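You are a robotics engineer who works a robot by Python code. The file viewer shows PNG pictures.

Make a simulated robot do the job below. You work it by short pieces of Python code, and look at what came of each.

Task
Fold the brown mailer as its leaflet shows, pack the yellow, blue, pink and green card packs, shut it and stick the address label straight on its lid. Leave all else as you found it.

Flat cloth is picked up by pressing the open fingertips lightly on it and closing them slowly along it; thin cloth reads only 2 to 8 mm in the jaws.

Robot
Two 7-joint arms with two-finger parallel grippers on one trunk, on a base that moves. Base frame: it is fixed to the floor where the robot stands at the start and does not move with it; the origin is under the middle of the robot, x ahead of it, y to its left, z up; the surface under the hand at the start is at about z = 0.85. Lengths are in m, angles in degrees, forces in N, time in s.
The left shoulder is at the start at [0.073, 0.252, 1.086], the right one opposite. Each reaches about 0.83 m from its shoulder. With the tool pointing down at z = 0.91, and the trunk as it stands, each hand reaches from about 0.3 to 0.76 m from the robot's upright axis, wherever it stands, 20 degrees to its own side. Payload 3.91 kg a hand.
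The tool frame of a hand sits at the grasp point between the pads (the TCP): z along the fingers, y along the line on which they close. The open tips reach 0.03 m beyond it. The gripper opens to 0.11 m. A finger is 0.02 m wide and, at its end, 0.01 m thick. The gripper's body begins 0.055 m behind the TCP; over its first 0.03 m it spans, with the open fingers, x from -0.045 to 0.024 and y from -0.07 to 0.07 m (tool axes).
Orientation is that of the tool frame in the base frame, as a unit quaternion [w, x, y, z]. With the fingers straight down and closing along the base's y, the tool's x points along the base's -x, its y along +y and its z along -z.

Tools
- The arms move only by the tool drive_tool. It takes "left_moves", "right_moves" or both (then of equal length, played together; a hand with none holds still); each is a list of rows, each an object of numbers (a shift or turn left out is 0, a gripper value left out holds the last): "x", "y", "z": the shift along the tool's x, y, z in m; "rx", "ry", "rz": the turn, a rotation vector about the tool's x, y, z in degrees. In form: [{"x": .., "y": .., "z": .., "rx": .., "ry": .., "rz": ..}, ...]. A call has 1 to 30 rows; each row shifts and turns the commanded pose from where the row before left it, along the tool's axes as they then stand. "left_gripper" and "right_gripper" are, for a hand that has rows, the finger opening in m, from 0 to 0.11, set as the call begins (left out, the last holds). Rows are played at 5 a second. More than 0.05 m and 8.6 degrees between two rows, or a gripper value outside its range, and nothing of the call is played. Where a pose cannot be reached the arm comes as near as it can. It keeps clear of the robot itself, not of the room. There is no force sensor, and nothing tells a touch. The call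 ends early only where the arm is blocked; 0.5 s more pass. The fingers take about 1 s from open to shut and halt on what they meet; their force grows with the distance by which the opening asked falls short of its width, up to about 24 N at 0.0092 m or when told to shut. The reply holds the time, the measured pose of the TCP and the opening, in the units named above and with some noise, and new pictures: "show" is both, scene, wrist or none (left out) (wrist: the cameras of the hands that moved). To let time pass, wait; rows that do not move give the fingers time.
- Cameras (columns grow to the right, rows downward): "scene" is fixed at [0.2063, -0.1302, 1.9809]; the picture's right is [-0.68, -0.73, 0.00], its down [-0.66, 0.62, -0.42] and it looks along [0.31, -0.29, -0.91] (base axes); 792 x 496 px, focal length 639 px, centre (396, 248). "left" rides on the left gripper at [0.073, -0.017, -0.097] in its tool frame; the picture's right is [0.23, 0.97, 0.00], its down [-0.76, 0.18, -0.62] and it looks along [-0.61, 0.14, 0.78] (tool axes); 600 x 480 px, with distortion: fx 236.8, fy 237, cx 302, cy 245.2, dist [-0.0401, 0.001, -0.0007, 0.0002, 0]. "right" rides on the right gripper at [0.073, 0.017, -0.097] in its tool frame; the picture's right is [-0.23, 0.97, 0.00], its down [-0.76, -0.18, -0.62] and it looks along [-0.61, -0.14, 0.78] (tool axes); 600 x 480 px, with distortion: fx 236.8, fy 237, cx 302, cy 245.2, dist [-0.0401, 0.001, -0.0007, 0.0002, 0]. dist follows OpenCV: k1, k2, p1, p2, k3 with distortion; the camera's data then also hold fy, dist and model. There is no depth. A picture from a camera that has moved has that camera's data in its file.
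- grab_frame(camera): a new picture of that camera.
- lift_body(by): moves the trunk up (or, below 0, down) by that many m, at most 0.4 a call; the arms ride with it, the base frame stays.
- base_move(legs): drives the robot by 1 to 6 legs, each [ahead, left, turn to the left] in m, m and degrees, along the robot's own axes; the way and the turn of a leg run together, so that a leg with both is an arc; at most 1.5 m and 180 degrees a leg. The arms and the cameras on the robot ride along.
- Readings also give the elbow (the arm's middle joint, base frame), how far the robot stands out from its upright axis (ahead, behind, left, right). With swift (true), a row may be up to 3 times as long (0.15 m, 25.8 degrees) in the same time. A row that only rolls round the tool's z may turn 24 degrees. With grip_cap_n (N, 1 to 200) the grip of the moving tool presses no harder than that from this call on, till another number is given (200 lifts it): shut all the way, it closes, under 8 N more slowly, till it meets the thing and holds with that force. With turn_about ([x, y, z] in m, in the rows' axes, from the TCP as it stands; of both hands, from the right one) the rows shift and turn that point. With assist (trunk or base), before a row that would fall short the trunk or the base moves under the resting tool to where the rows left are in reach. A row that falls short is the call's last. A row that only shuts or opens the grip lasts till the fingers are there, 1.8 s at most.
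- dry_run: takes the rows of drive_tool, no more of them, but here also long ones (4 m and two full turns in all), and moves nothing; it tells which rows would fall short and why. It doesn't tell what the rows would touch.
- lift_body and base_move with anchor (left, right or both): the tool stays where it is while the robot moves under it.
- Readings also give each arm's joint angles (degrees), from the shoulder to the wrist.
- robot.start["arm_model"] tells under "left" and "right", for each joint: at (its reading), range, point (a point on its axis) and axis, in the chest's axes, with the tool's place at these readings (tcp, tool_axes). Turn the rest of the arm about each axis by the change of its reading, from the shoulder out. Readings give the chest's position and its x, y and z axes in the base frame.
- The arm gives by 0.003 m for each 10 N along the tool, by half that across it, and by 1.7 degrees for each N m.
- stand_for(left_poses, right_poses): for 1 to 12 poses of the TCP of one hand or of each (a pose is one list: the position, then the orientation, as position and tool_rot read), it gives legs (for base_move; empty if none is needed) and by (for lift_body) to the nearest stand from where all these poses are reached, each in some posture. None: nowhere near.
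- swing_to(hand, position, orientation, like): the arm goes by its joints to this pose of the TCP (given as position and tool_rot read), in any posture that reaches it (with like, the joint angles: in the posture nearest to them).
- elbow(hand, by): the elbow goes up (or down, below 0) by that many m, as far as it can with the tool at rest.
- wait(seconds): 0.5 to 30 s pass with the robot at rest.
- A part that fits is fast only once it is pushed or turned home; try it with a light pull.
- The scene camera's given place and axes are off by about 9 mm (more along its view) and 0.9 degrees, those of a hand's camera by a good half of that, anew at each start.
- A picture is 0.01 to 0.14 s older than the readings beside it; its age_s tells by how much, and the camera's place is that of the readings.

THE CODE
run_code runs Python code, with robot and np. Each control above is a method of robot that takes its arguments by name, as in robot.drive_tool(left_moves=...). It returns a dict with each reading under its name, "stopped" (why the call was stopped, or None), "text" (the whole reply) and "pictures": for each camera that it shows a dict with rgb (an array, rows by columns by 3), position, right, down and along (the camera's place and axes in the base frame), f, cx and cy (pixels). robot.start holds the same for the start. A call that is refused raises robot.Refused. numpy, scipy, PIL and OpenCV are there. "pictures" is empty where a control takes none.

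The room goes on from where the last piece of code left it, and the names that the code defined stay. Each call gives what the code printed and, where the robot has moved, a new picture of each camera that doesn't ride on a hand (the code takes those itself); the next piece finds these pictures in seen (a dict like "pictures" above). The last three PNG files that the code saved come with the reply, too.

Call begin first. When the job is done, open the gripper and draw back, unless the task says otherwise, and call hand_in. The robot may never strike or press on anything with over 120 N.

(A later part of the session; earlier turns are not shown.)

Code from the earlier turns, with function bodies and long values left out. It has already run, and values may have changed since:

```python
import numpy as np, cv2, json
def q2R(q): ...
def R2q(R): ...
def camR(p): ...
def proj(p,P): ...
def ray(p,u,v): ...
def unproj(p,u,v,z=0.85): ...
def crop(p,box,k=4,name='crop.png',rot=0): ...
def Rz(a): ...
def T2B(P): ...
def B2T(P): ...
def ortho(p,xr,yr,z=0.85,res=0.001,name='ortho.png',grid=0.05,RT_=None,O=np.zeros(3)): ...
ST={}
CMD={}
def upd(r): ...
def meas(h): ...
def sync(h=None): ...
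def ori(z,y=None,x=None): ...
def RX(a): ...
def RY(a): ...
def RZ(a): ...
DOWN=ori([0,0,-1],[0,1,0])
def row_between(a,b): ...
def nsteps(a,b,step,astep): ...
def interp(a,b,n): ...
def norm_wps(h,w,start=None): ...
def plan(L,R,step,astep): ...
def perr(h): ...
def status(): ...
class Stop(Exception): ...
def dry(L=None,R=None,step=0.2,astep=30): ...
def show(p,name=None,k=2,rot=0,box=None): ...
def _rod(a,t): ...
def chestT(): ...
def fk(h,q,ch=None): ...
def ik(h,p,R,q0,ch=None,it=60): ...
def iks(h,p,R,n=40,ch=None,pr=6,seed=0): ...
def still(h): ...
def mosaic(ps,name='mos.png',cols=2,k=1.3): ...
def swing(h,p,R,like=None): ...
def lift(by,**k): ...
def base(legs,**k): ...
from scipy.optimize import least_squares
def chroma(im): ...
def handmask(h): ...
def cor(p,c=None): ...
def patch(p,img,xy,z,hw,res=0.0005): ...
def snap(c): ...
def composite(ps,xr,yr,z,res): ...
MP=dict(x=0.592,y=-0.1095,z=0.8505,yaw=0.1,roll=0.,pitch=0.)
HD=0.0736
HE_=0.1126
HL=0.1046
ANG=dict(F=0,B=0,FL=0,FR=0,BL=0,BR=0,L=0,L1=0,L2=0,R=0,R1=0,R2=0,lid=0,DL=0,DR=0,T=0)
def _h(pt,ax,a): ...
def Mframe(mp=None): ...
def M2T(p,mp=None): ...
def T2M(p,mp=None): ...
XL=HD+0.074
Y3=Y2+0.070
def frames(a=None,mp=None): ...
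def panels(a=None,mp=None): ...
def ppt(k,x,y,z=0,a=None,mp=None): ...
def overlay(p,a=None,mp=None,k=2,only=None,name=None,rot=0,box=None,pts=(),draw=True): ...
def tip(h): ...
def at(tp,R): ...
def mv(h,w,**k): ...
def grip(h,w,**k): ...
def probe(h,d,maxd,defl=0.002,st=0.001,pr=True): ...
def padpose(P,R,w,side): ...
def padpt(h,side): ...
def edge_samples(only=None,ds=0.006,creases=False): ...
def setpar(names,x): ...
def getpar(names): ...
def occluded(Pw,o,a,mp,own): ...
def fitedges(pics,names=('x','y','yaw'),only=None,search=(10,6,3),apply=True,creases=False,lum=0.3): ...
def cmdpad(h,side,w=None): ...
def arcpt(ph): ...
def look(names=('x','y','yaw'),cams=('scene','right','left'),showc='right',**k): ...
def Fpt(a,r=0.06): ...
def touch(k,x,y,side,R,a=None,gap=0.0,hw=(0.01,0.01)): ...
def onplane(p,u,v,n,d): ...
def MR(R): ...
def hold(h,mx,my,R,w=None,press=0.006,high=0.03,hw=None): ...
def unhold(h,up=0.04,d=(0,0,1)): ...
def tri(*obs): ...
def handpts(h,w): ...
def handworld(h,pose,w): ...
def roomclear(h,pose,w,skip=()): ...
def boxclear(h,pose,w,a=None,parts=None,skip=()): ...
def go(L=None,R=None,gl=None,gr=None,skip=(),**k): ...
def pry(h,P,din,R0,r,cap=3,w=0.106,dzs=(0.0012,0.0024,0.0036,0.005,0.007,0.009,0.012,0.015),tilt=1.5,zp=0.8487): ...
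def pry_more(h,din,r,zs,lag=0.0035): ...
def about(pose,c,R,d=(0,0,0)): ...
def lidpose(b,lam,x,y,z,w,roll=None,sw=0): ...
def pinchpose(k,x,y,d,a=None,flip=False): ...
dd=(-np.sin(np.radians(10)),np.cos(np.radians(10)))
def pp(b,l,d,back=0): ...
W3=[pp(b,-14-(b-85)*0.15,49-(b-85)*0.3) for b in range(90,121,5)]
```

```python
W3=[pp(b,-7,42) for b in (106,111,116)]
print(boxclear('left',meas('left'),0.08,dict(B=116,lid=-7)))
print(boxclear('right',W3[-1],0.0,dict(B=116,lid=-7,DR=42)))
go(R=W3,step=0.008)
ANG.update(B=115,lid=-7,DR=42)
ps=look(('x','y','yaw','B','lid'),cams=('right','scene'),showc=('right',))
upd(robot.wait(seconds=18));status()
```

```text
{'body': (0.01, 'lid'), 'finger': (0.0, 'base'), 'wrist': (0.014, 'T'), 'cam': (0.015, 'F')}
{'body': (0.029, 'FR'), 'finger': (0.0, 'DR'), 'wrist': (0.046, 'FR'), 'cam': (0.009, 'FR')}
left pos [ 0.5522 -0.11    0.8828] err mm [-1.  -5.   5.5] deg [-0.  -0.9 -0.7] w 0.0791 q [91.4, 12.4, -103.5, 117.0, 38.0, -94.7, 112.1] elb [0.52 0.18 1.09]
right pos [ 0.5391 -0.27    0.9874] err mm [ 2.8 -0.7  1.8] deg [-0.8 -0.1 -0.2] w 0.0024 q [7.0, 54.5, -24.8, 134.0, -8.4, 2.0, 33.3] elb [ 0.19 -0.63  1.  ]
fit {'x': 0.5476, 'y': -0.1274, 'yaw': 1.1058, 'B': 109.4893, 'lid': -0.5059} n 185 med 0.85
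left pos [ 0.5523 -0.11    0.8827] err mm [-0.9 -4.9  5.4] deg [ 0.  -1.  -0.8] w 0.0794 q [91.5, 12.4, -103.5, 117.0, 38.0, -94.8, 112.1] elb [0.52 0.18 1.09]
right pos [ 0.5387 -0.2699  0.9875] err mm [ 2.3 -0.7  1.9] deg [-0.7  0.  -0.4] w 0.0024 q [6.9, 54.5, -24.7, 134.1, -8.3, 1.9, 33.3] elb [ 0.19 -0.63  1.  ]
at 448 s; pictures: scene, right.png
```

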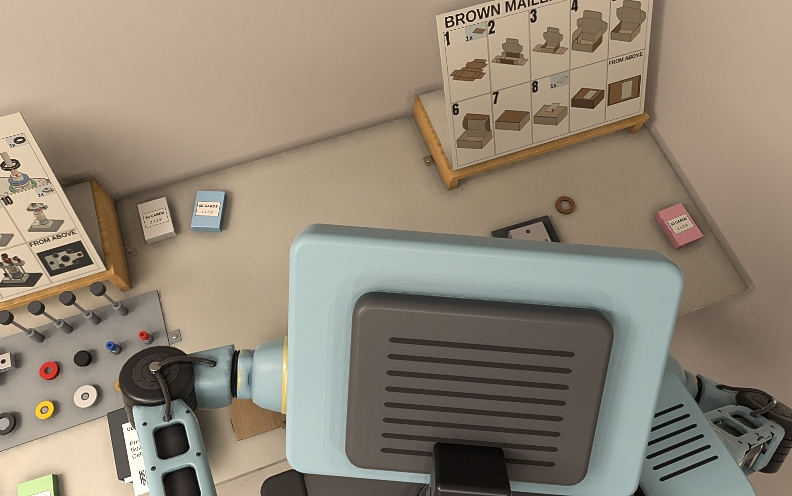

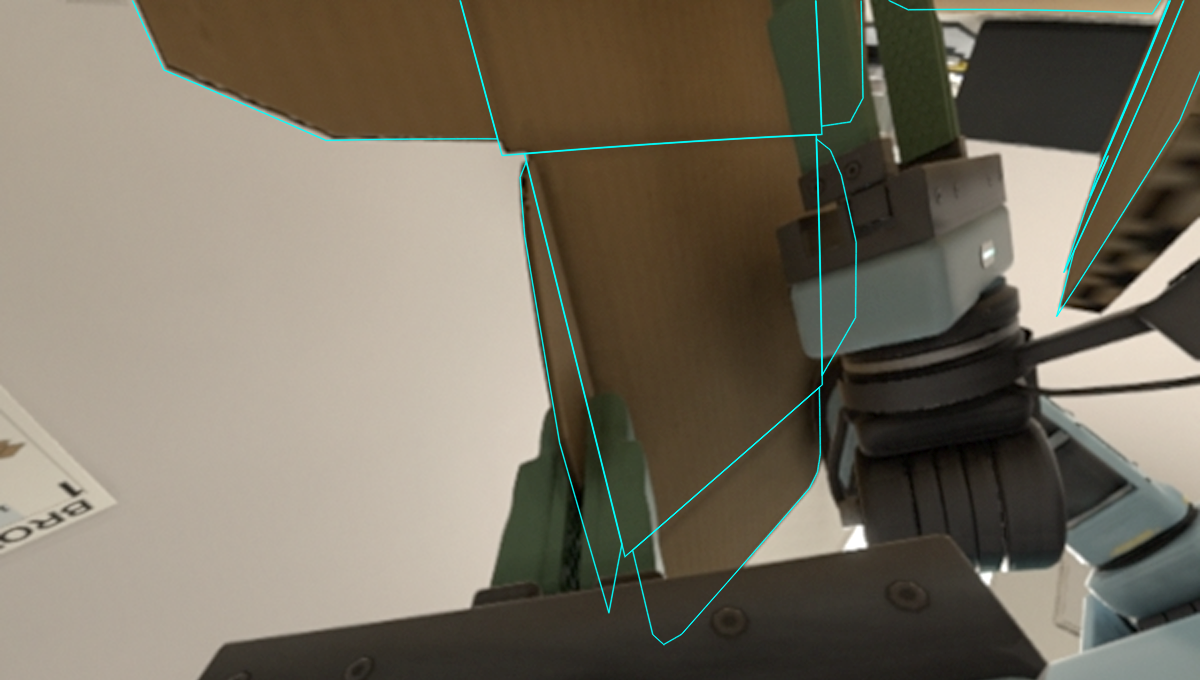

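```python
MP['yaw']=1.6;MP['x']=0.547;MP['y']=-0.128
W4=[pp(106,-4,42),pp(98,-5,38),pp(92,-5,30)]+[pp(91,-5,d) for d in (20,10,0,-8)]
go(R=W4,step=0.01,astep=4)
print(ST['right_elbow'])
upd(robot.wait(seconds=12))
grip('right',0.05)
q=CMD['right']
go(R=(q[0]-q[1][:,2]*0.075,None))
ANG.update(B=88,lid=-4,DR=12)
ps=look(('x','y','yaw','B','lid','DR'),cams=('right','scene'),showc=('right',),search=(20,10,5,3))
```

```text
left pos [ 0.5535 -0.1079  0.8838] err mm [ 0.4 -2.8  6.5] deg [ 0.  -1.  -0.4] w 0.0793 q [91.4, 12.4, -103.4, 116.9, 38.0, -95.0, 112.3] elb [0.52 0.18 1.09]
right pos [ 0.6375 -0.2786  1.0075] err mm [ 1.7 -1.3  0.3] deg [-0.4  0.   0. ] w 0.0024 q [105.0, 52.0, -112.6, 89.2, 0.8, 60.6, 69.8] elb [ 0.43 -0.61  1.18]
[0.1485, -0.7342, 1.1753]
left pos [ 0.5535 -0.1079  0.8838] err mm [ 0.4 -2.8  6.5] deg [-0.  -1.  -0.3] w 0.0793 q [91.6, 12.5, -103.4, 117.1, 38.0, -95.1, 112.3] elb [0.53 0.18 1.1 ]
right pos [ 0.6501 -0.3531  1.0211] err mm [ 1.  -3.   1.6] deg [-0.  0.  0.] w 0.0498 q [107.5, 55.9, -114.4, 80.9, 0.8, 73.1, 69.9] elb [ 0.42 -0.62  1.19]
fit {'x': 0.5481, 'y': -0.1282, 'yaw': 2.0538, 'B': 87.8751, 'lid': -5.5587, 'DR': 1.0919} n 239 med 0.69
at 467 s; pictures: scene, right.png
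```

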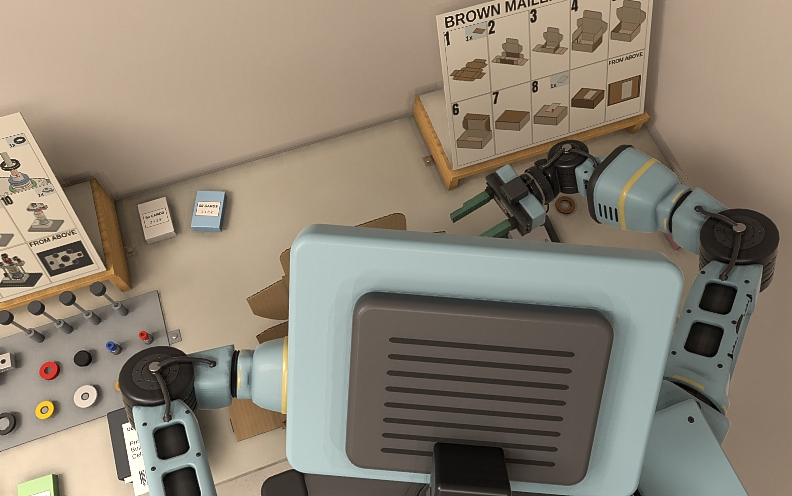

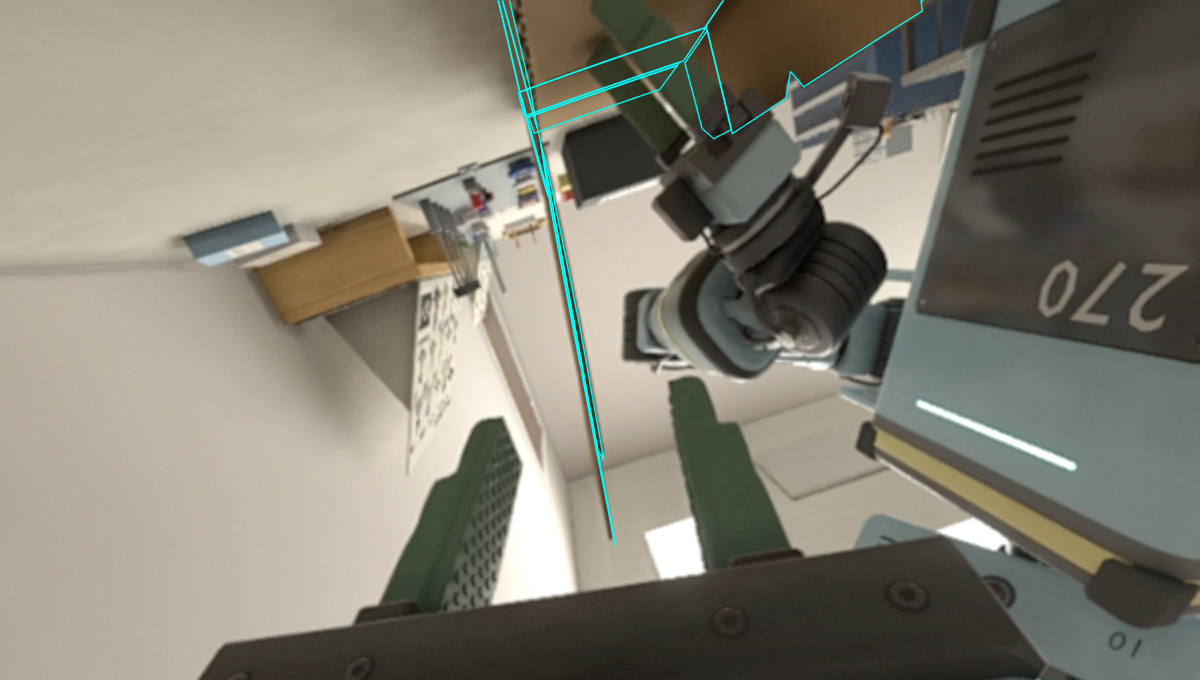

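```python
go(R=(CMD['right'][0]+[-0.05,-0.03,0.07],None),quiet=True)
go(L=[(CMD['left'][0]+[0,0,0.03],None),(CMD['left'][0]+[-0.01,0.02,0.11],None)],quiet=True)
go(L=([0.52,0.08,1.06],RY(-15)@DOWN),free='l',quiet=True)
base([[-0.10,0,0]])
swing('right',[0.5,-0.36,1.07],RX(20)@DOWN,like=[90,40,-75,105,90,-85,60])
ps=look(('x','y','yaw','B','lid','F'),showc=('right','scene'))
```

```text
None [ 0.064 -0.113  0.   ] -23.7 [ 0.092 -0.114  1.21 ]
None
left pos [0.4177 0.0778 1.0611] err mm [0. 0. 0.] deg [0. 0. 0.] w 0.0797 q [109.1, 52.1, -80.6, 141.4, 82.4, -95.6, 88.1] elb [0.34 0.38 1.21]
right pos [ 0.5001 -0.3604  1.0683] err mm [0. 0. 0.] deg [0. 0. 0.] w 0.0498 q [92.5, 60.4, -61.5, 114.8, 100.4, -89.9, 54.0] elb [ 0.3  -0.64  1.16]
fit {'x': 0.5434, 'y': -0.1264, 'yaw': 1.2191, 'B': 83.5051, 'lid': -2.0898, 'F': 87.129} n 786 med 0.55
at 479 s; pictures: scene, right.png, scene.png
```

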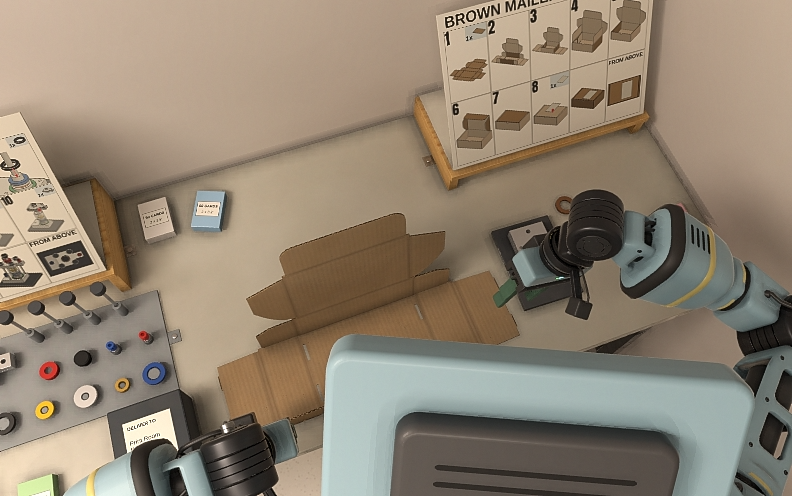

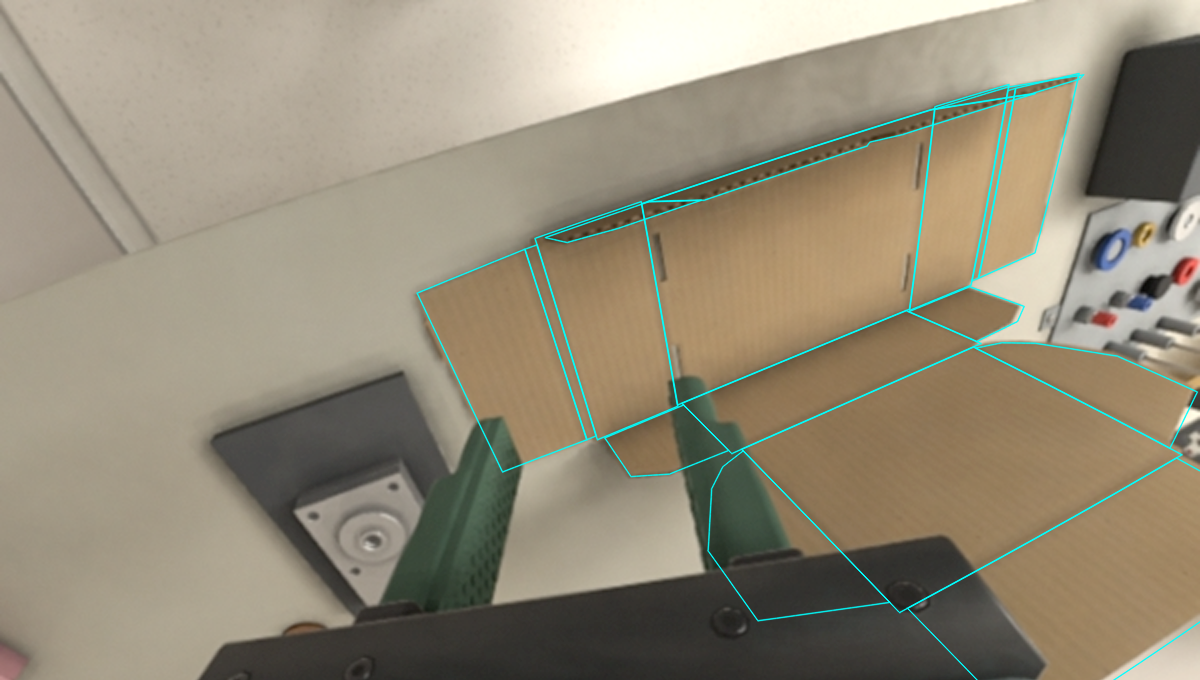

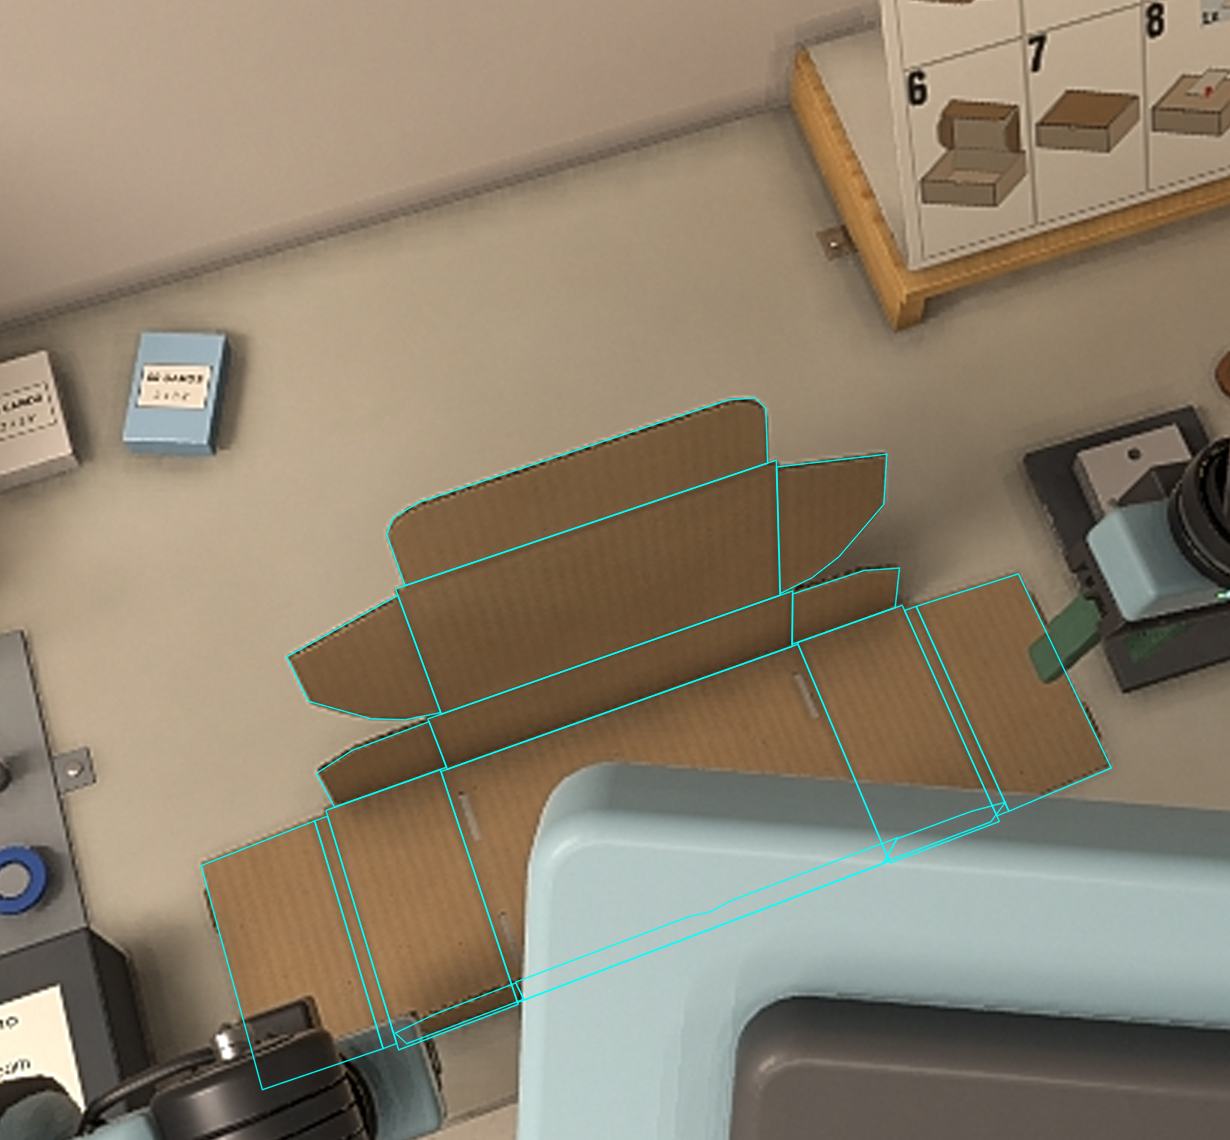

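```python
lift(0.05)
RLb=MR(RY(-6)@DOWN)
P=M2T([0.0,0.045,0.002])
print(boxclear('left',at(P,RLb),0.07,parts=('body','cam','wrist')))
go(L=at(P+[-0.005,0,0.11],RLb),gl=0.07,free='l',quiet=True)
hold('left',0.0,0.045,RLb,0.07)
def earwp(k,angs,R,r=0.055,zz=0.032):
    sx=-1 if k[0]=='F' else 1; sy=1 if k[1]=='L' else -1
    return [touch(k,sx*(HD+zz),sy*(HE_+r),-1,R,{k:a}) for a in angs]
RRe=MR(RX(45)@DOWN)
W=earwp('FR',range(-12,125,8),RRe)
for q,a in list(zip(W,range(-12,125,8)))[::4]+[(W[-1],124)]: print(a,roomclear('right',q,0),boxclear('right',q,0,dict(FR=max(a,0))))
go(R=[(W[0][0]+[0,-0.02,0.08],RRe),W[0]],gr=0.0,free='r',fix=True)
ps=look(('x','y','yaw','F','B'),showc=('right',))
```

```text
None [-0.51, 0.005] [ 0.054 -0.113  1.26 ] [0.14 0.   0.99] [0.484, 0.28, 0.555, 0.576]
left pos [0.4177 0.0786 1.1092] err mm [0. 0. 0.] deg [0. 0. 0.] w 0.0797 q [81.1, 47.8, -63.6, 134.3, 76.1, -105.4, 79.7] elb [0.31 0.37 1.2 ]
right pos [ 0.501  -0.3597  1.1183] err mm [0. 0. 0.] deg [0. 0. 0.] w 0.0498 q [70.6, 50.7, -45.9, 106.4, 92.6, -100.4, 51.0] elb [ 0.29 -0.61  1.17]
{'body': (0.046, 'F'), 'wrist': (0.058, 'lid'), 'cam': (0.035, 'F')}
hold left [ 0.5435 -0.0819  0.8538] lag [ 1.2 -0.5  6.5]
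-12 (0.0301, 'plate', np.str_('body')) {'body': (0.043, 'R2'), 'finger': (0.012, 'FR'), 'wrist': (0.087, 'FR'), 'cam': (0.124, 'FR')}
20 (0.014, 'plate', np.str_('body')) {'body': (0.045, 'R2'), 'finger': (0.001, 'FR'), 'wrist': (0.093, 'FR'), 'cam': (0.125, 'FR')}
52 (0.0225, 'plate', np.str_('body')) {'body': (0.045, 'R2'), 'finger': (0.001, 'FR'), 'wrist': (0.101, 'R2'), 'cam': (0.123, 'FR')}
84 (0.0419, 'plate', np.str_('body')) {'body': (0.046, 'R2'), 'finger': (0.001, 'FR'), 'wrist': (0.086, 'DR'), 'cam': (0.1, 'F')}
116 (0.0443, 'bench', np.str_('finger')) {'body': (0.046, 'R2'), 'finger': (0.001, 'FR'), 'wrist': (0.071, 'DR'), 'cam': (0.078, 'F')}
124 (0.0442, 'bench', np.str_('finger')) {'body': (0.046, 'R2'), 'finger': (0.001, 'FR'), 'wrist': (0.071, 'DR'), 'cam': (0.074, 'F')}
left pos [ 0.5405 -0.0821  0.8837] err mm [ 1.2 -0.6  6.5] deg [-0.   0.4  0. ] w 0.0693 q [73.0, 12.8, -86.1, 78.7, 61.2, -81.5, 68.1] elb [0.37 0.18 1.12]
right pos [ 0.4493 -0.3144  0.9042] err mm [ 0.2 -0.8  0.9] deg [ 0.1  0.1 -0. ] w 0.0 q [35.2, 52.5, -45.3, 103.3, 95.1, -63.1, 25.5] elb [ 0.2  -0.62  1.07]
fit {'x': 0.5443, 'y': -0.1266, 'yaw': 1.1486, 'F': 86.1071, 'B': 83.713} n 506 med 0.53
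at 489 s; pictures: scene, right.png
```

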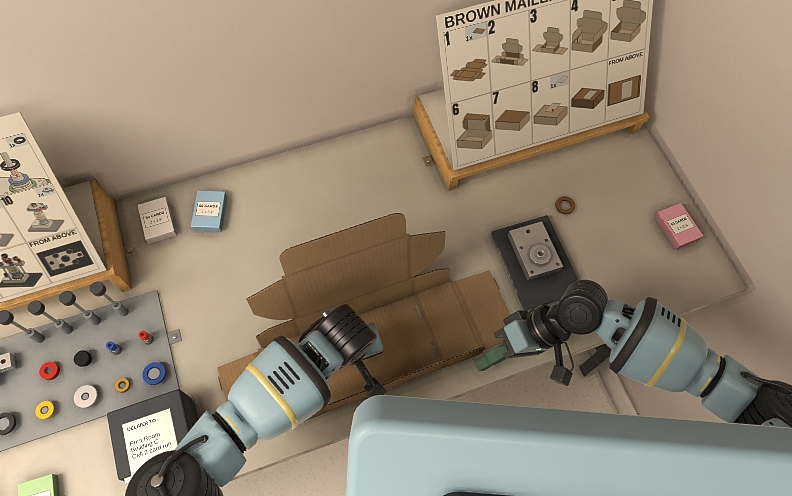

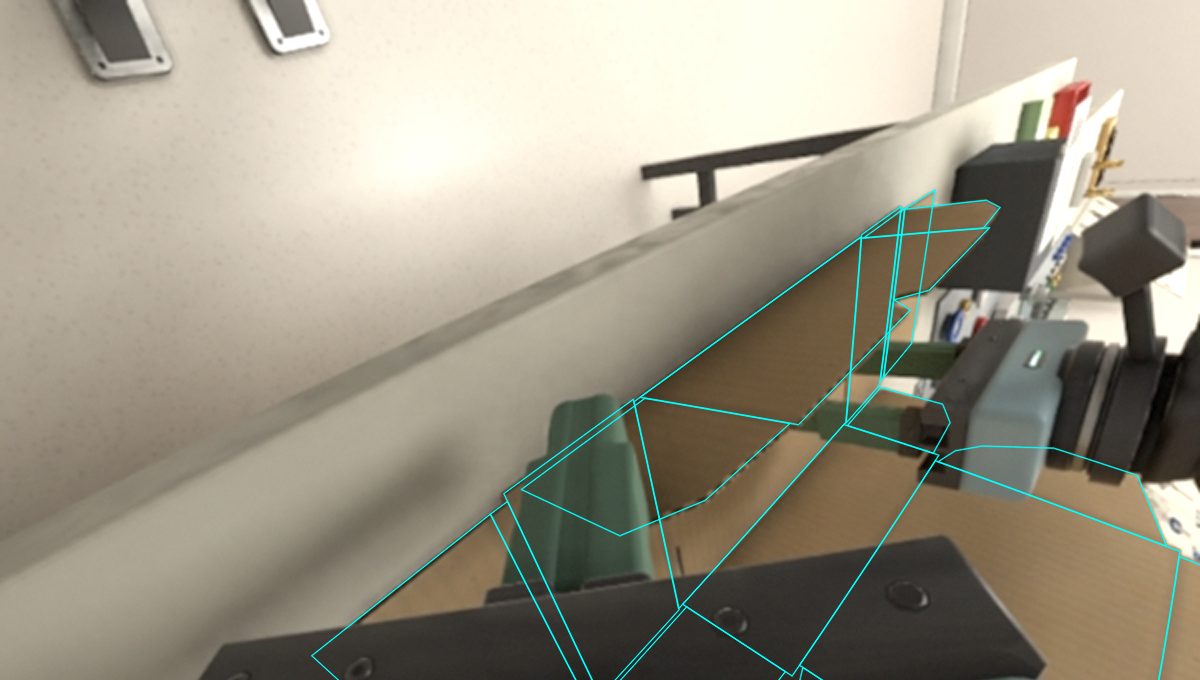

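```python
W=earwp('FR',range(-4,126,8),RRe)
go(R=W)
ANG['FR']=122
ps=look(('FR','F'),showc=());p1=ps['right'];a1=dict(ANG)
upd(robot.wait(seconds=12))
go(R=earwp('FR',(110,95,80,65),RRe),quiet=True)
go(R=(CMD['right'][0]+[0,-0.02,0.07],None),quiet=True)
ANG['FR']=95
ps=look(('x','y','yaw','FR','F'),showc=('right',));overlay(p1,a1,name='p1.png');
```

```text
left pos [ 0.5436 -0.0812  0.8857] err mm [4.3 0.3 8.5] deg [-0.5 -0.4  0.7] w 0.0689 q [73.1, 13.1, -85.8, 78.9, 60.8, -81.0, 68.5] elb [0.37 0.19 1.12]
right pos [ 0.5221 -0.2418  0.9118] err mm [-1.  -1.6  3.8] deg [-0.   0.4  0.2] w 0.0 q [47.0, 36.1, -49.4, 88.8, 89.5, -68.2, 29.2] elb [ 0.27 -0.54  1.05]
fit {'FR': 121.5933, 'F': 86.4964} n 134 med 2.50
fit {'x': 0.5432, 'y': -0.1243, 'yaw': 4.9836, 'FR': 83.7937, 'F': 90.243} n 192 med 2.13
at 507 s; pictures: scene, right.png, p1.png
```

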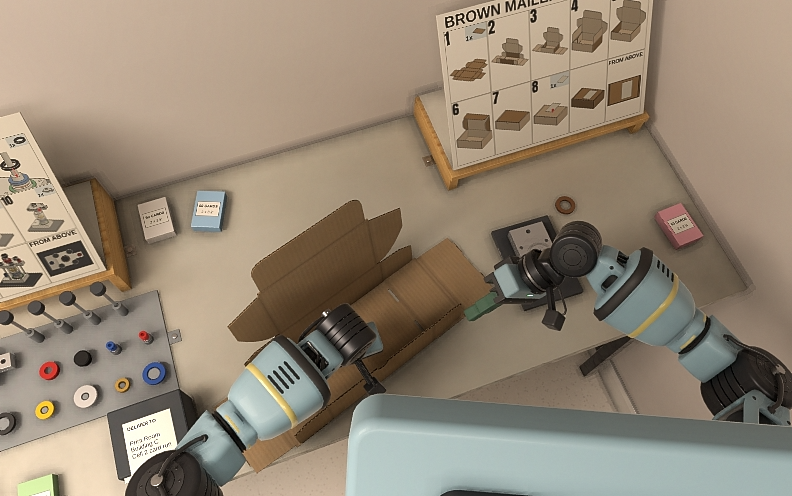

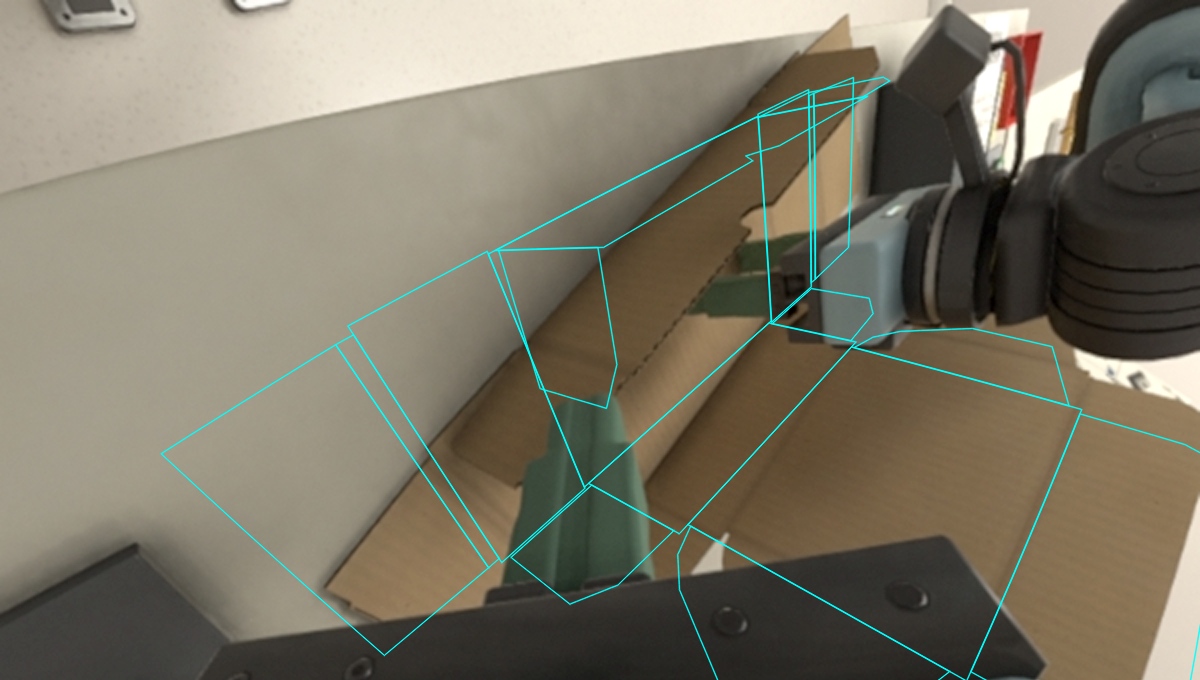

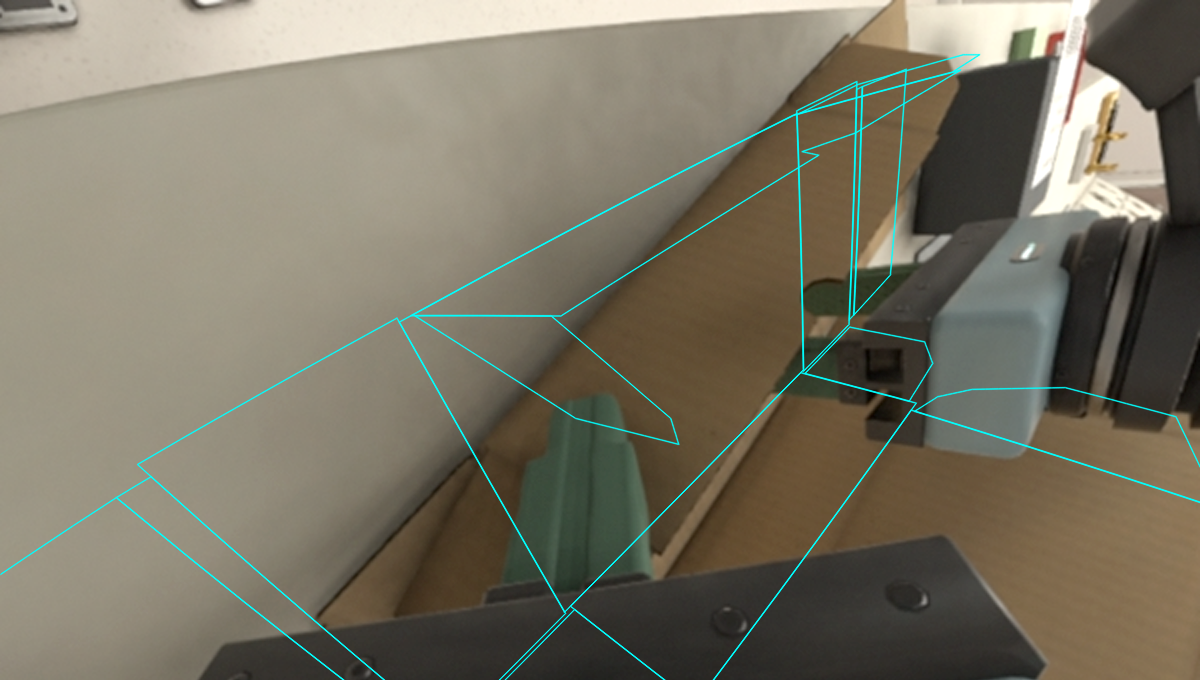

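```python
def fitpts(obs,names,apply=True):
    """obs: (pic,panel,(x,y),(u,v))"""
    def f(x):
        a,mp=setpar(names,x);return np.concatenate([proj(p,T2B(ppt(k,xy[0],xy[1],0,a,mp)))-uv for p,k,xy,uv in obs])
    so=least_squares(f,getpar(names),x_scale=[0.001 if n in'xyz' else 0.5 for n in names]);print(dict(zip(names,so.x.round(4).tolist())),so.fun.round(1))
    if apply:
        a,mp=setpar(names,so.x);ANG.update(a);MP.update(mp)
ANG.update(FR=0,F=86)
sc=ps['scene']
fitpts([(sc,'R2',(0.0685,-Y3),(449,238)),(sc,'L2',(-0.0685,Y3),(259,472)),(sc,'DL',(XL+0.115,HL+0.064),(228,327))],('x','y','yaw'))
fitedges(list(ps.values()),('x','y','yaw','F','FR','B','lid'),search=(15,8,4,3))
overlay(ps['right']);overlay(sc,k=3,box=(150,120,560,496));status()
```

```text
{'x': 0.5606, 'y': -0.1133, 'yaw': 18.343} [-0.4 -0.8 -1.6  0.2  1.7  0.5]
fit {'x': 0.559, 'y': -0.1115, 'yaw': 18.586, 'F': 97.3268, 'FR': -4.0274, 'B': 80.6764, 'lid': -0.5187} n 562 med 0.94
left pos [ 0.5417 -0.0817  0.8841] err mm [ 2.3 -0.2  6.9] deg [-0.   0.2  0.3] w 0.0696 q [73.2, 12.8, -86.0, 78.7, 60.9, -81.4, 68.2] elb [0.38 0.19 1.12]
right pos [ 0.52  -0.315  0.98 ] err mm [ 3.1 -0.1  2.8] deg [-0.   0.  -0.2] w 0.0 q [49.0, 47.1, -43.9, 95.3, 97.9, -74.0, 29.0] elb [ 0.25 -0.6   1.09]
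at 507 s; pictures: right.png, scene.png
```

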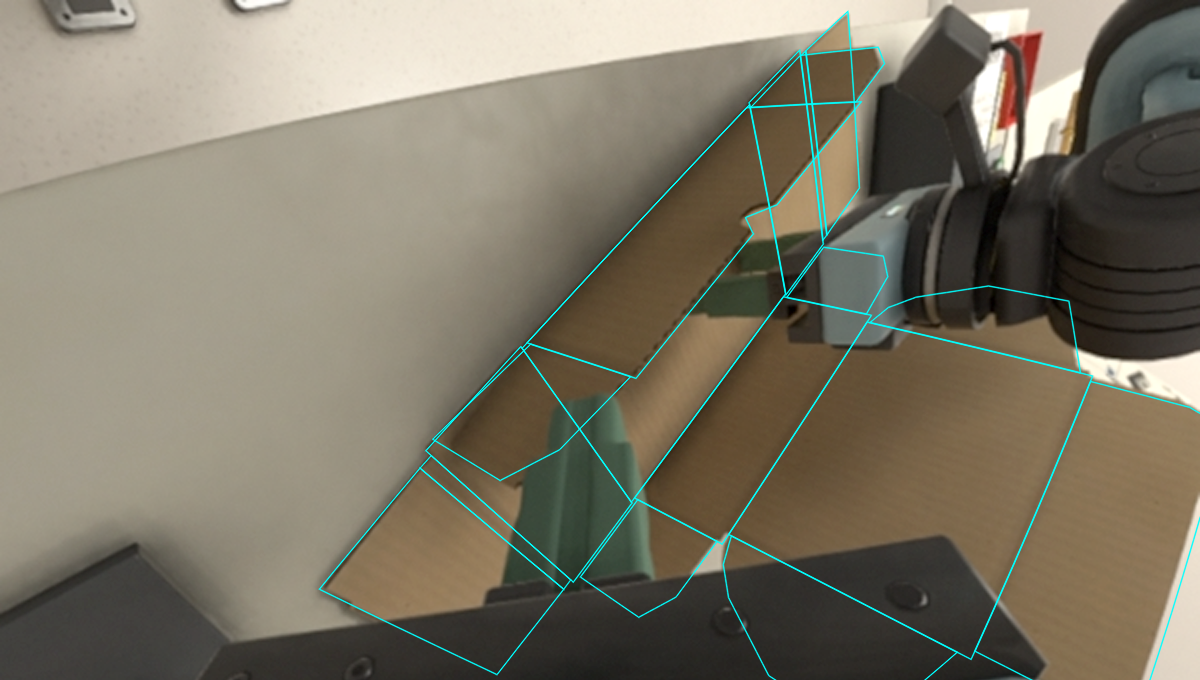

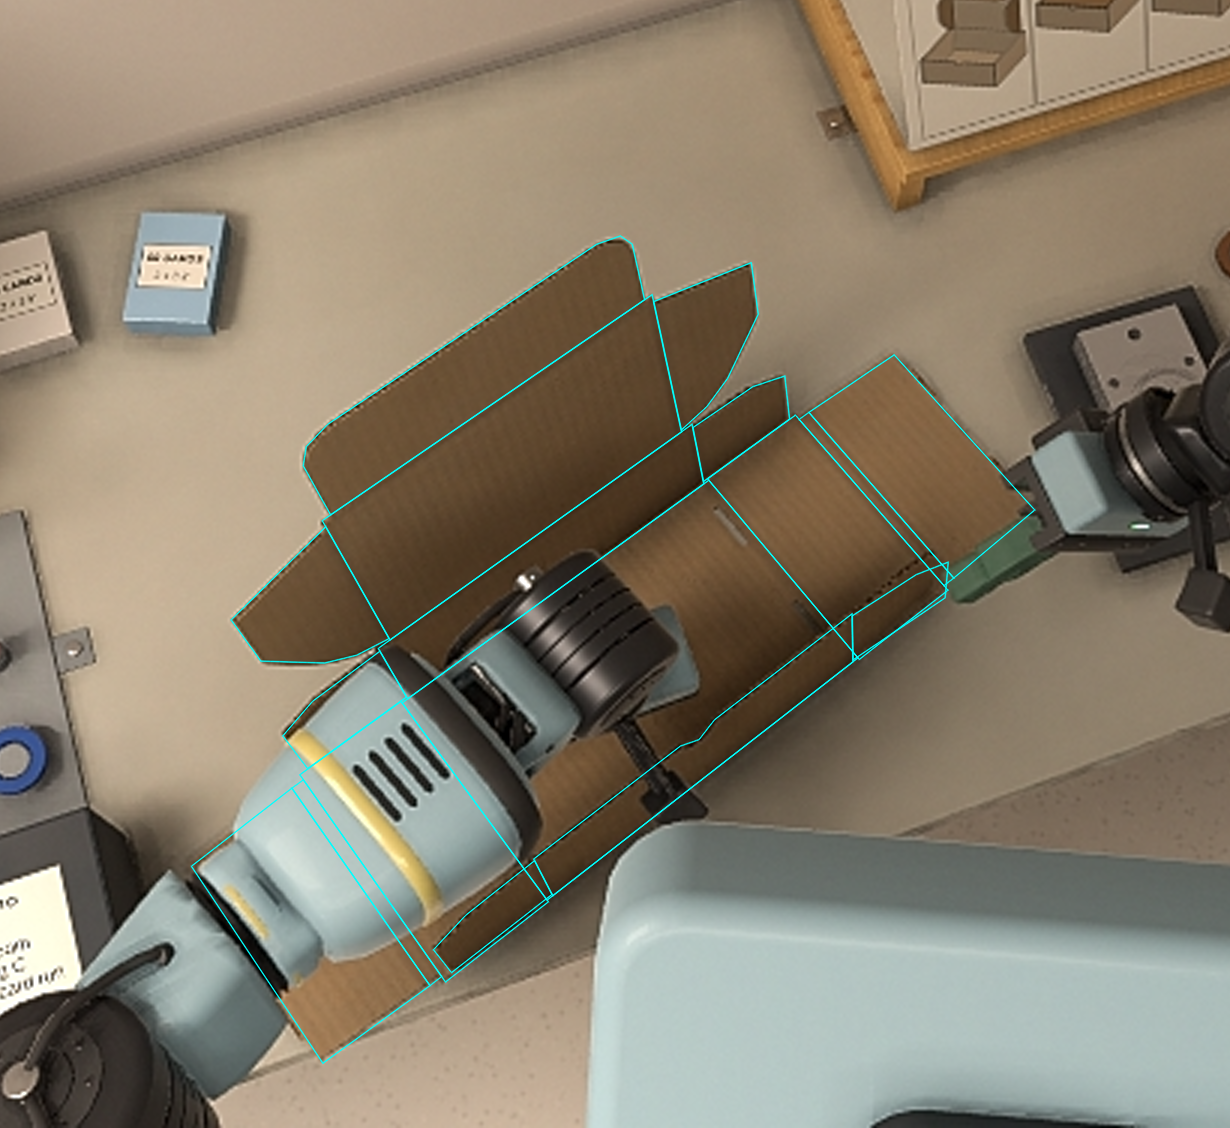

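```python
ANG['FR']=10
go(L=(CMD['left'][0]+[0,0,0.12],None),quiet=True,step=0.02)
go(L=([0.48,0.14,1.08],RY(-10)@DOWN),free='l',quiet=True)
def wallpinch(y,a=None,back=0,depth=0.028,flip=False):
    q=pinchpose('F',-HD-depth,y,(1,0),a,flip); return (q[0]-q[1][:,2]*back,q[1])
q=wallpinch(-0.06,flip=True);print(q[1].round(2))
go(R=[([0.52,-0.28,1.0],RZ(50)@RX(15)@DOWN),wallpinch(-0.06,back=0.07,flip=True)],gr=0.036,free='r',fix=True)
ps=look(('x','y','yaw','F','FR','B','lid'),showc=('right',))
```

```text
[[ 0.32 -0.94 -0.12]
 [-0.95 -0.32 -0.04]
 [ 0.    0.13 -0.99]]
left pos [0.482  0.1405 1.0825] err mm [2.  0.5 2.5] deg [-0.   0.1  0.4] w 0.0696 q [84.9, 54.9, -71.9, 119.4, 78.1, -95.5, 62.0] elb [0.29 0.4  1.21]
right pos [ 0.5246 -0.1874  0.9761] err mm [ 0.8 -0.8 -2.2] deg [-0.   0.3 -0.5] w 0.0361 q [76.2, 17.6, -73.9, 84.0, 73.6, -101.6, -45.0] elb [ 0.38 -0.44  1.14]
fit {'x': 0.5582, 'y': -0.1107, 'yaw': 18.3498, 'F': 96.4407, 'FR': 12.3323, 'B': 80.627, 'lid': -0.5793} n 563 med 0.59
at 515 s; pictures: scene, right.png
```

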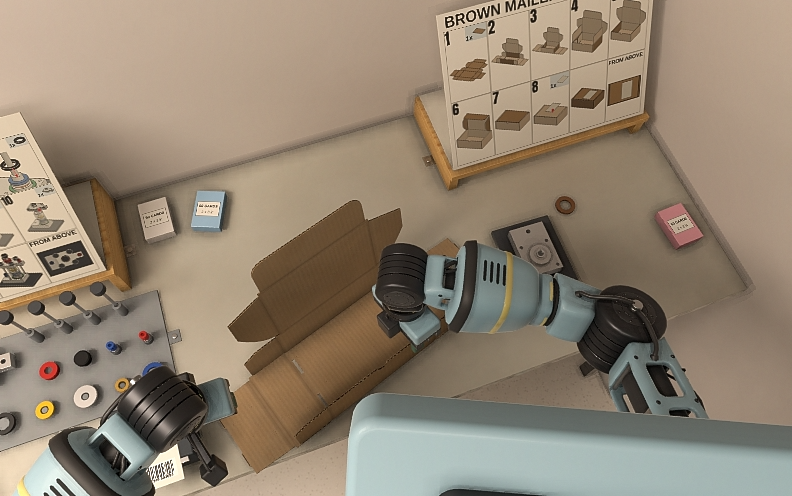

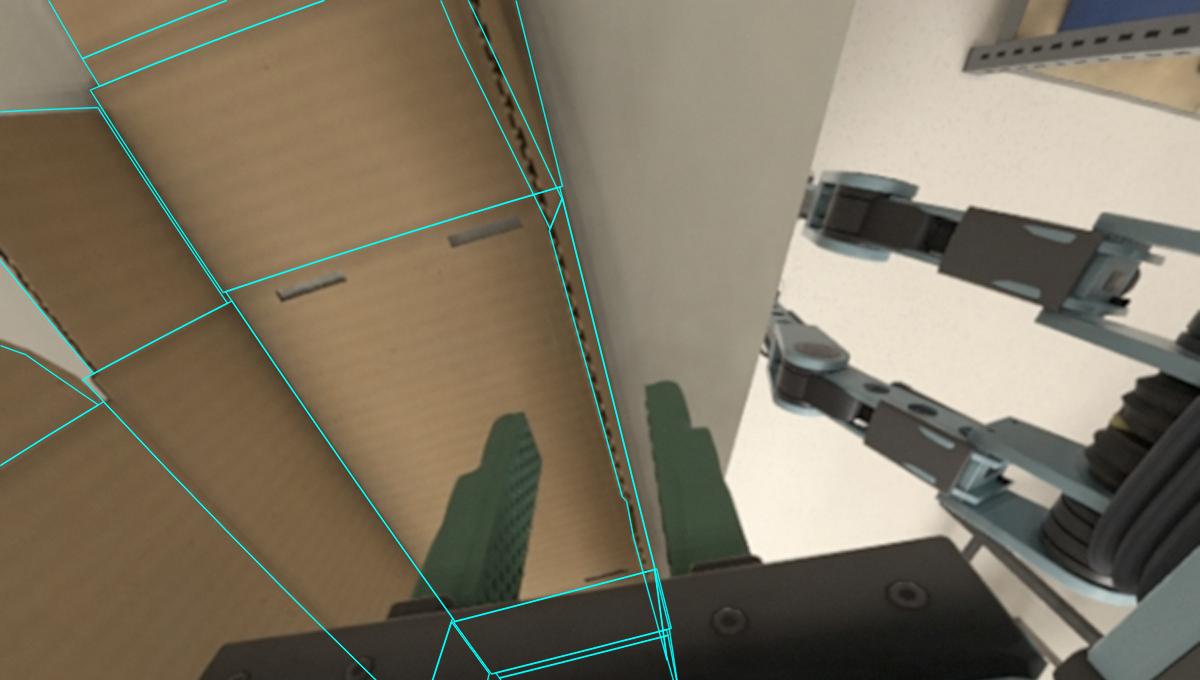

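```python
go(R=wallpinch(-0.06,dict(F=95),flip=True),free='r',fix=True,step=0.015,quiet=True)
grip('right',0.0);print(ST['right_width'])
m0=dict(MP);m1=dict(x=0.54,y=-0.105,yaw=0.)
W=[]
for t in np.linspace(0.1,1,10):
    for k in m1: MP[k]=m0[k]+(m1[k]-m0[k])*t
    q=wallpinch(-0.06,dict(F=95-10*min(1,2*t)),flip=True);W.append((q[0]+[0,0,0.0005],q[1]))
go(R=W,step=0.008,astep=2,quiet=True)
grip('right',0.036)
go(R=(CMD['right'][0]+[0,0,0.07],None),quiet=True)
ANG['F']=88
ps=look(('x','y','yaw','F','FR','B','lid'),showc=('right','scene'),search=(20,10,5,3))
```

```text
0.0027
fit {'x': 0.538, 'y': -0.1048, 'yaw': -0.3961, 'F': 86.204, 'FR': 4.5244, 'B': 79.3052, 'lid': -0.874} n 545 med 0.53
at 522 s; pictures: scene, right.png, scene.png
```

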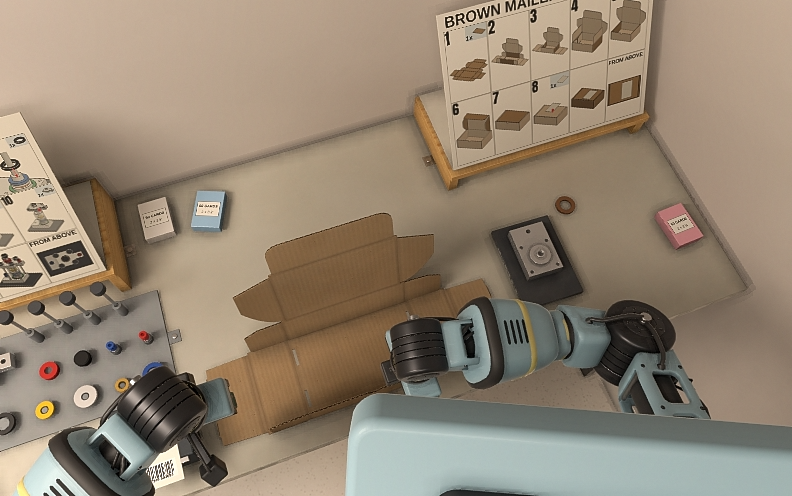

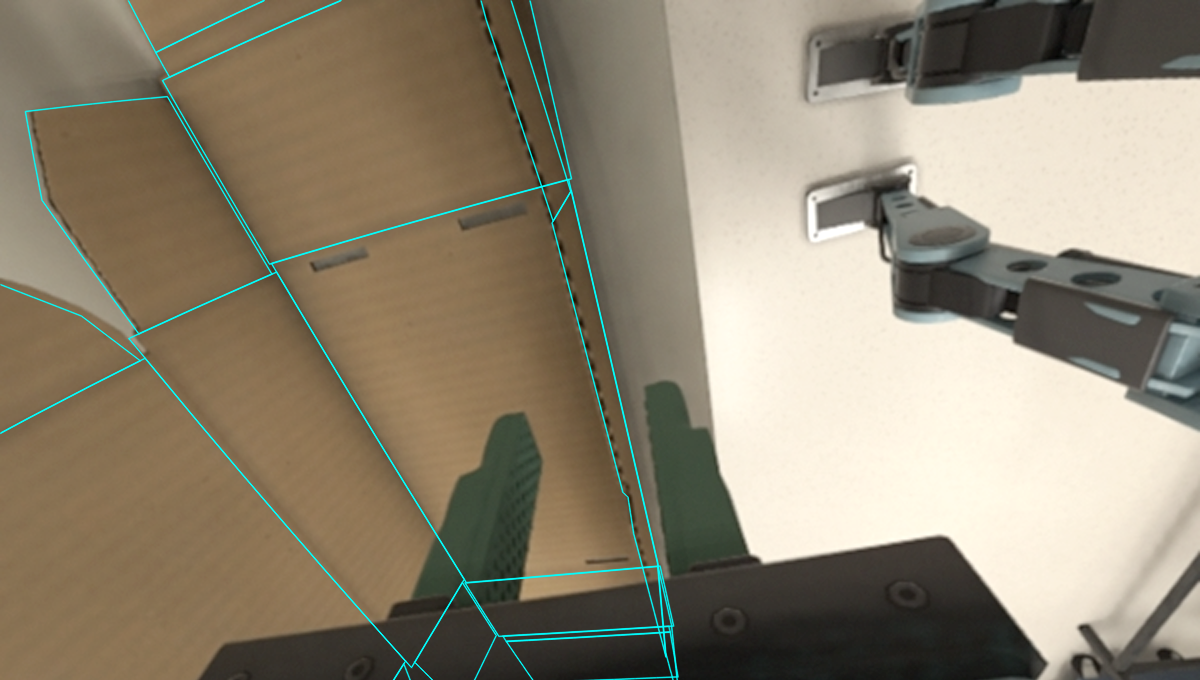

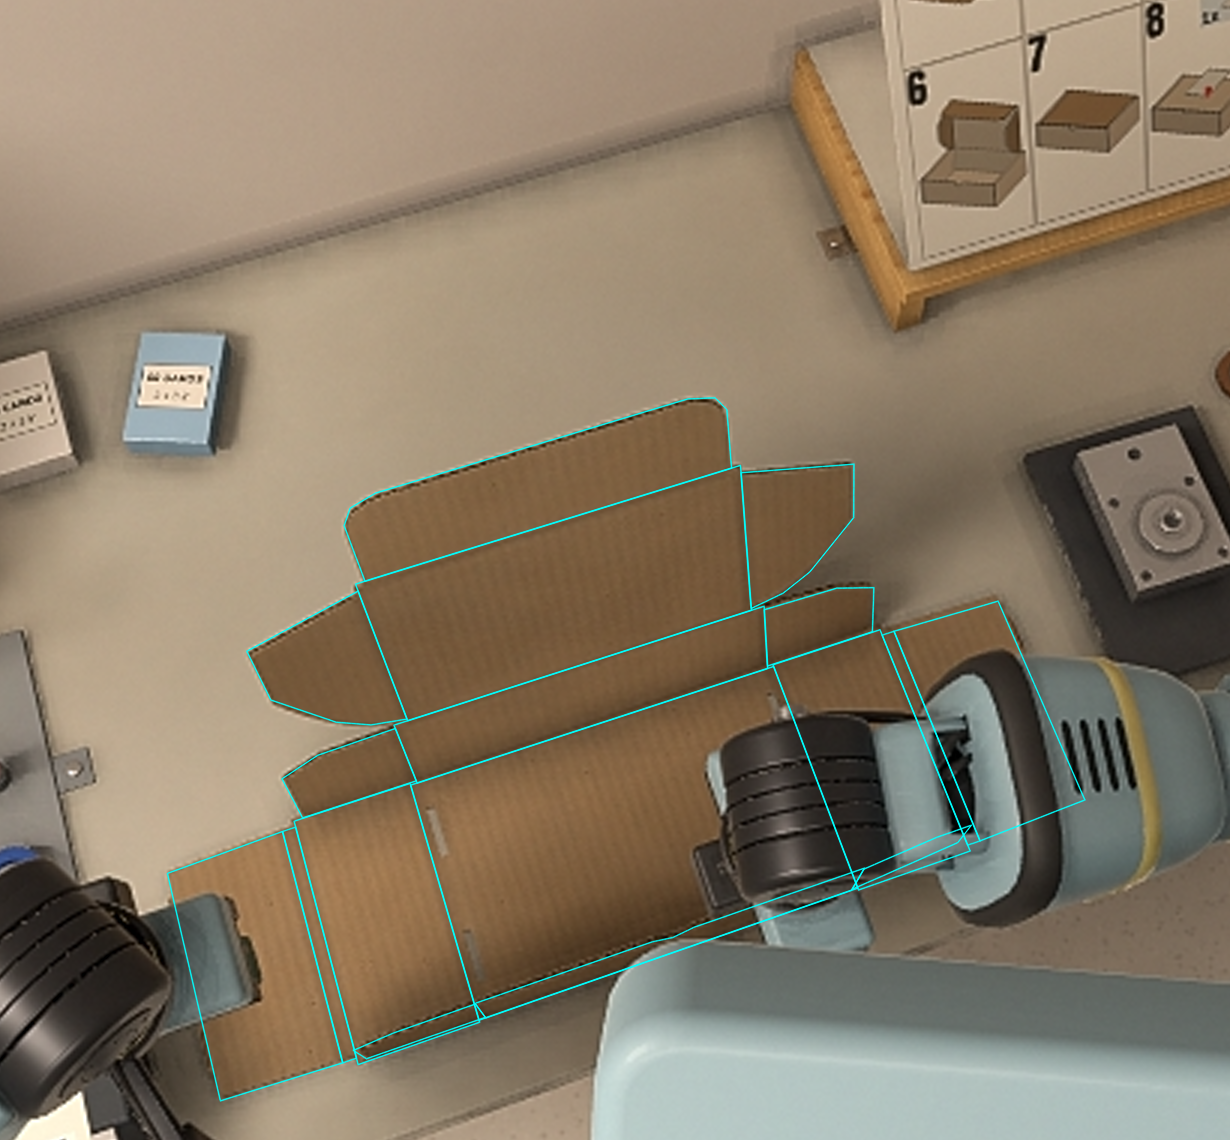

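```python
def back(q,d): return (q[0]-q[1][:,2]*d,q[1])
def fwall(side,a=None,lean=28,y=0.075,depth=0.03):
    l=np.radians(lean); return pinchpose('F',-HD-depth,side*y,(np.cos(l),-side*np.sin(l)),a,flip=(side<0))
def earpose(k,a,lean,r=0.052,zz=0.022,camout=True):
    sx=-1 if k[0]=='F' else 1; sy=1 if k[1]=='L' else -1;l=np.radians(lean)
    d=(-sx*np.cos(l),-sy*np.sin(l))
    q=pinchpose(k,sx*(HD+zz),sy*(HE_+r),d,a)
    out=frames(a)[k][:3,1]*sy
    if (q[1][:,0]@out>0)!=camout: q=pinchpose(k,sx*(HD+zz),sy*(HE_+r),d,a,True)
    return q
qL=fwall(1);print(qL[1].round(2),boxclear('left',qL,0.036),roomclear('left',qL,0.036))
for e in (0,30,60,90,120):
    a=dict(B=87.5 if e else ANG['B'],BR=e);q=earpose('BR',a,28);print(e,q[0].round(3),roomclear('right',q,0.0),boxclear('right',q,0.0 if e else 0.03,a,parts=('body','cam','wrist')))
go(R=([0.5,-0.36,1.03],RZ(90)@RY(-20)@DOWN),gr=0.03,free='r',quiet=True)
go(L=[([0.47,0.07,1.05],RZ(-50)@RX(-15)@DOWN),back(qL,0.08)],gl=0.036,free='l',fix=True,quiet=True)
go(L=qL,free='l',fix=True,step=0.015,quiet=True)
grip('left',0.0);print(ST['left_width'])
ps=look(('x','y','yaw','F','B','lid'),showc=('right','left'))
```

```text
[[ 0.04  1.    0.06]
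 [ 0.88 -0.01 -0.47]
 [-0.47  0.07 -0.88]] {'body': (0.026, 'FL'), 'finger': (0.018, 'F'), 'wrist': (0.057, 'FL'), 'cam': (0.042, 'FL')} (0.0401, 'bench', np.str_('finger'))
0 [ 0.619 -0.284  0.899] (0.0318, 'bench', np.str_('finger')) {'body': (0.007, 'DR'), 'wrist': (0.023, 'DR'), 'cam': (0.087, 'R2')}
30 [ 0.579 -0.275  0.901] (0.0349, 'bench', np.str_('finger')) {'body': (0.013, 'DR'), 'wrist': (0.036, 'DR'), 'cam': (0.082, 'FR')}
60 [ 0.555 -0.251  0.902] (0.0361, 'bench', np.str_('finger')) {'body': (0.029, 'DR'), 'wrist': (0.063, 'DR'), 'cam': (0.033, 'FR')}
90 [ 0.547 -0.217  0.903] (0.0366, 'bench', np.str_('finger')) {'body': (0.045, 'FR'), 'wrist': (0.055, 'F'), 'cam': (0.026, 'F')}
120 [ 0.556 -0.184  0.902] (0.0361, 'bench', np.str_('finger')) {'body': (0.011, 'lid'), 'wrist': (0.06, 'F'), 'cam': (0.015, 'F')}
0.0027
fit {'x': 0.5384, 'y': -0.106, 'yaw': 0.0312, 'F': 86.2792, 'B': 79.4101, 'lid': -0.5195} n 586 med 0.54
at 531 s; pictures: scene, right.png, left.png
```

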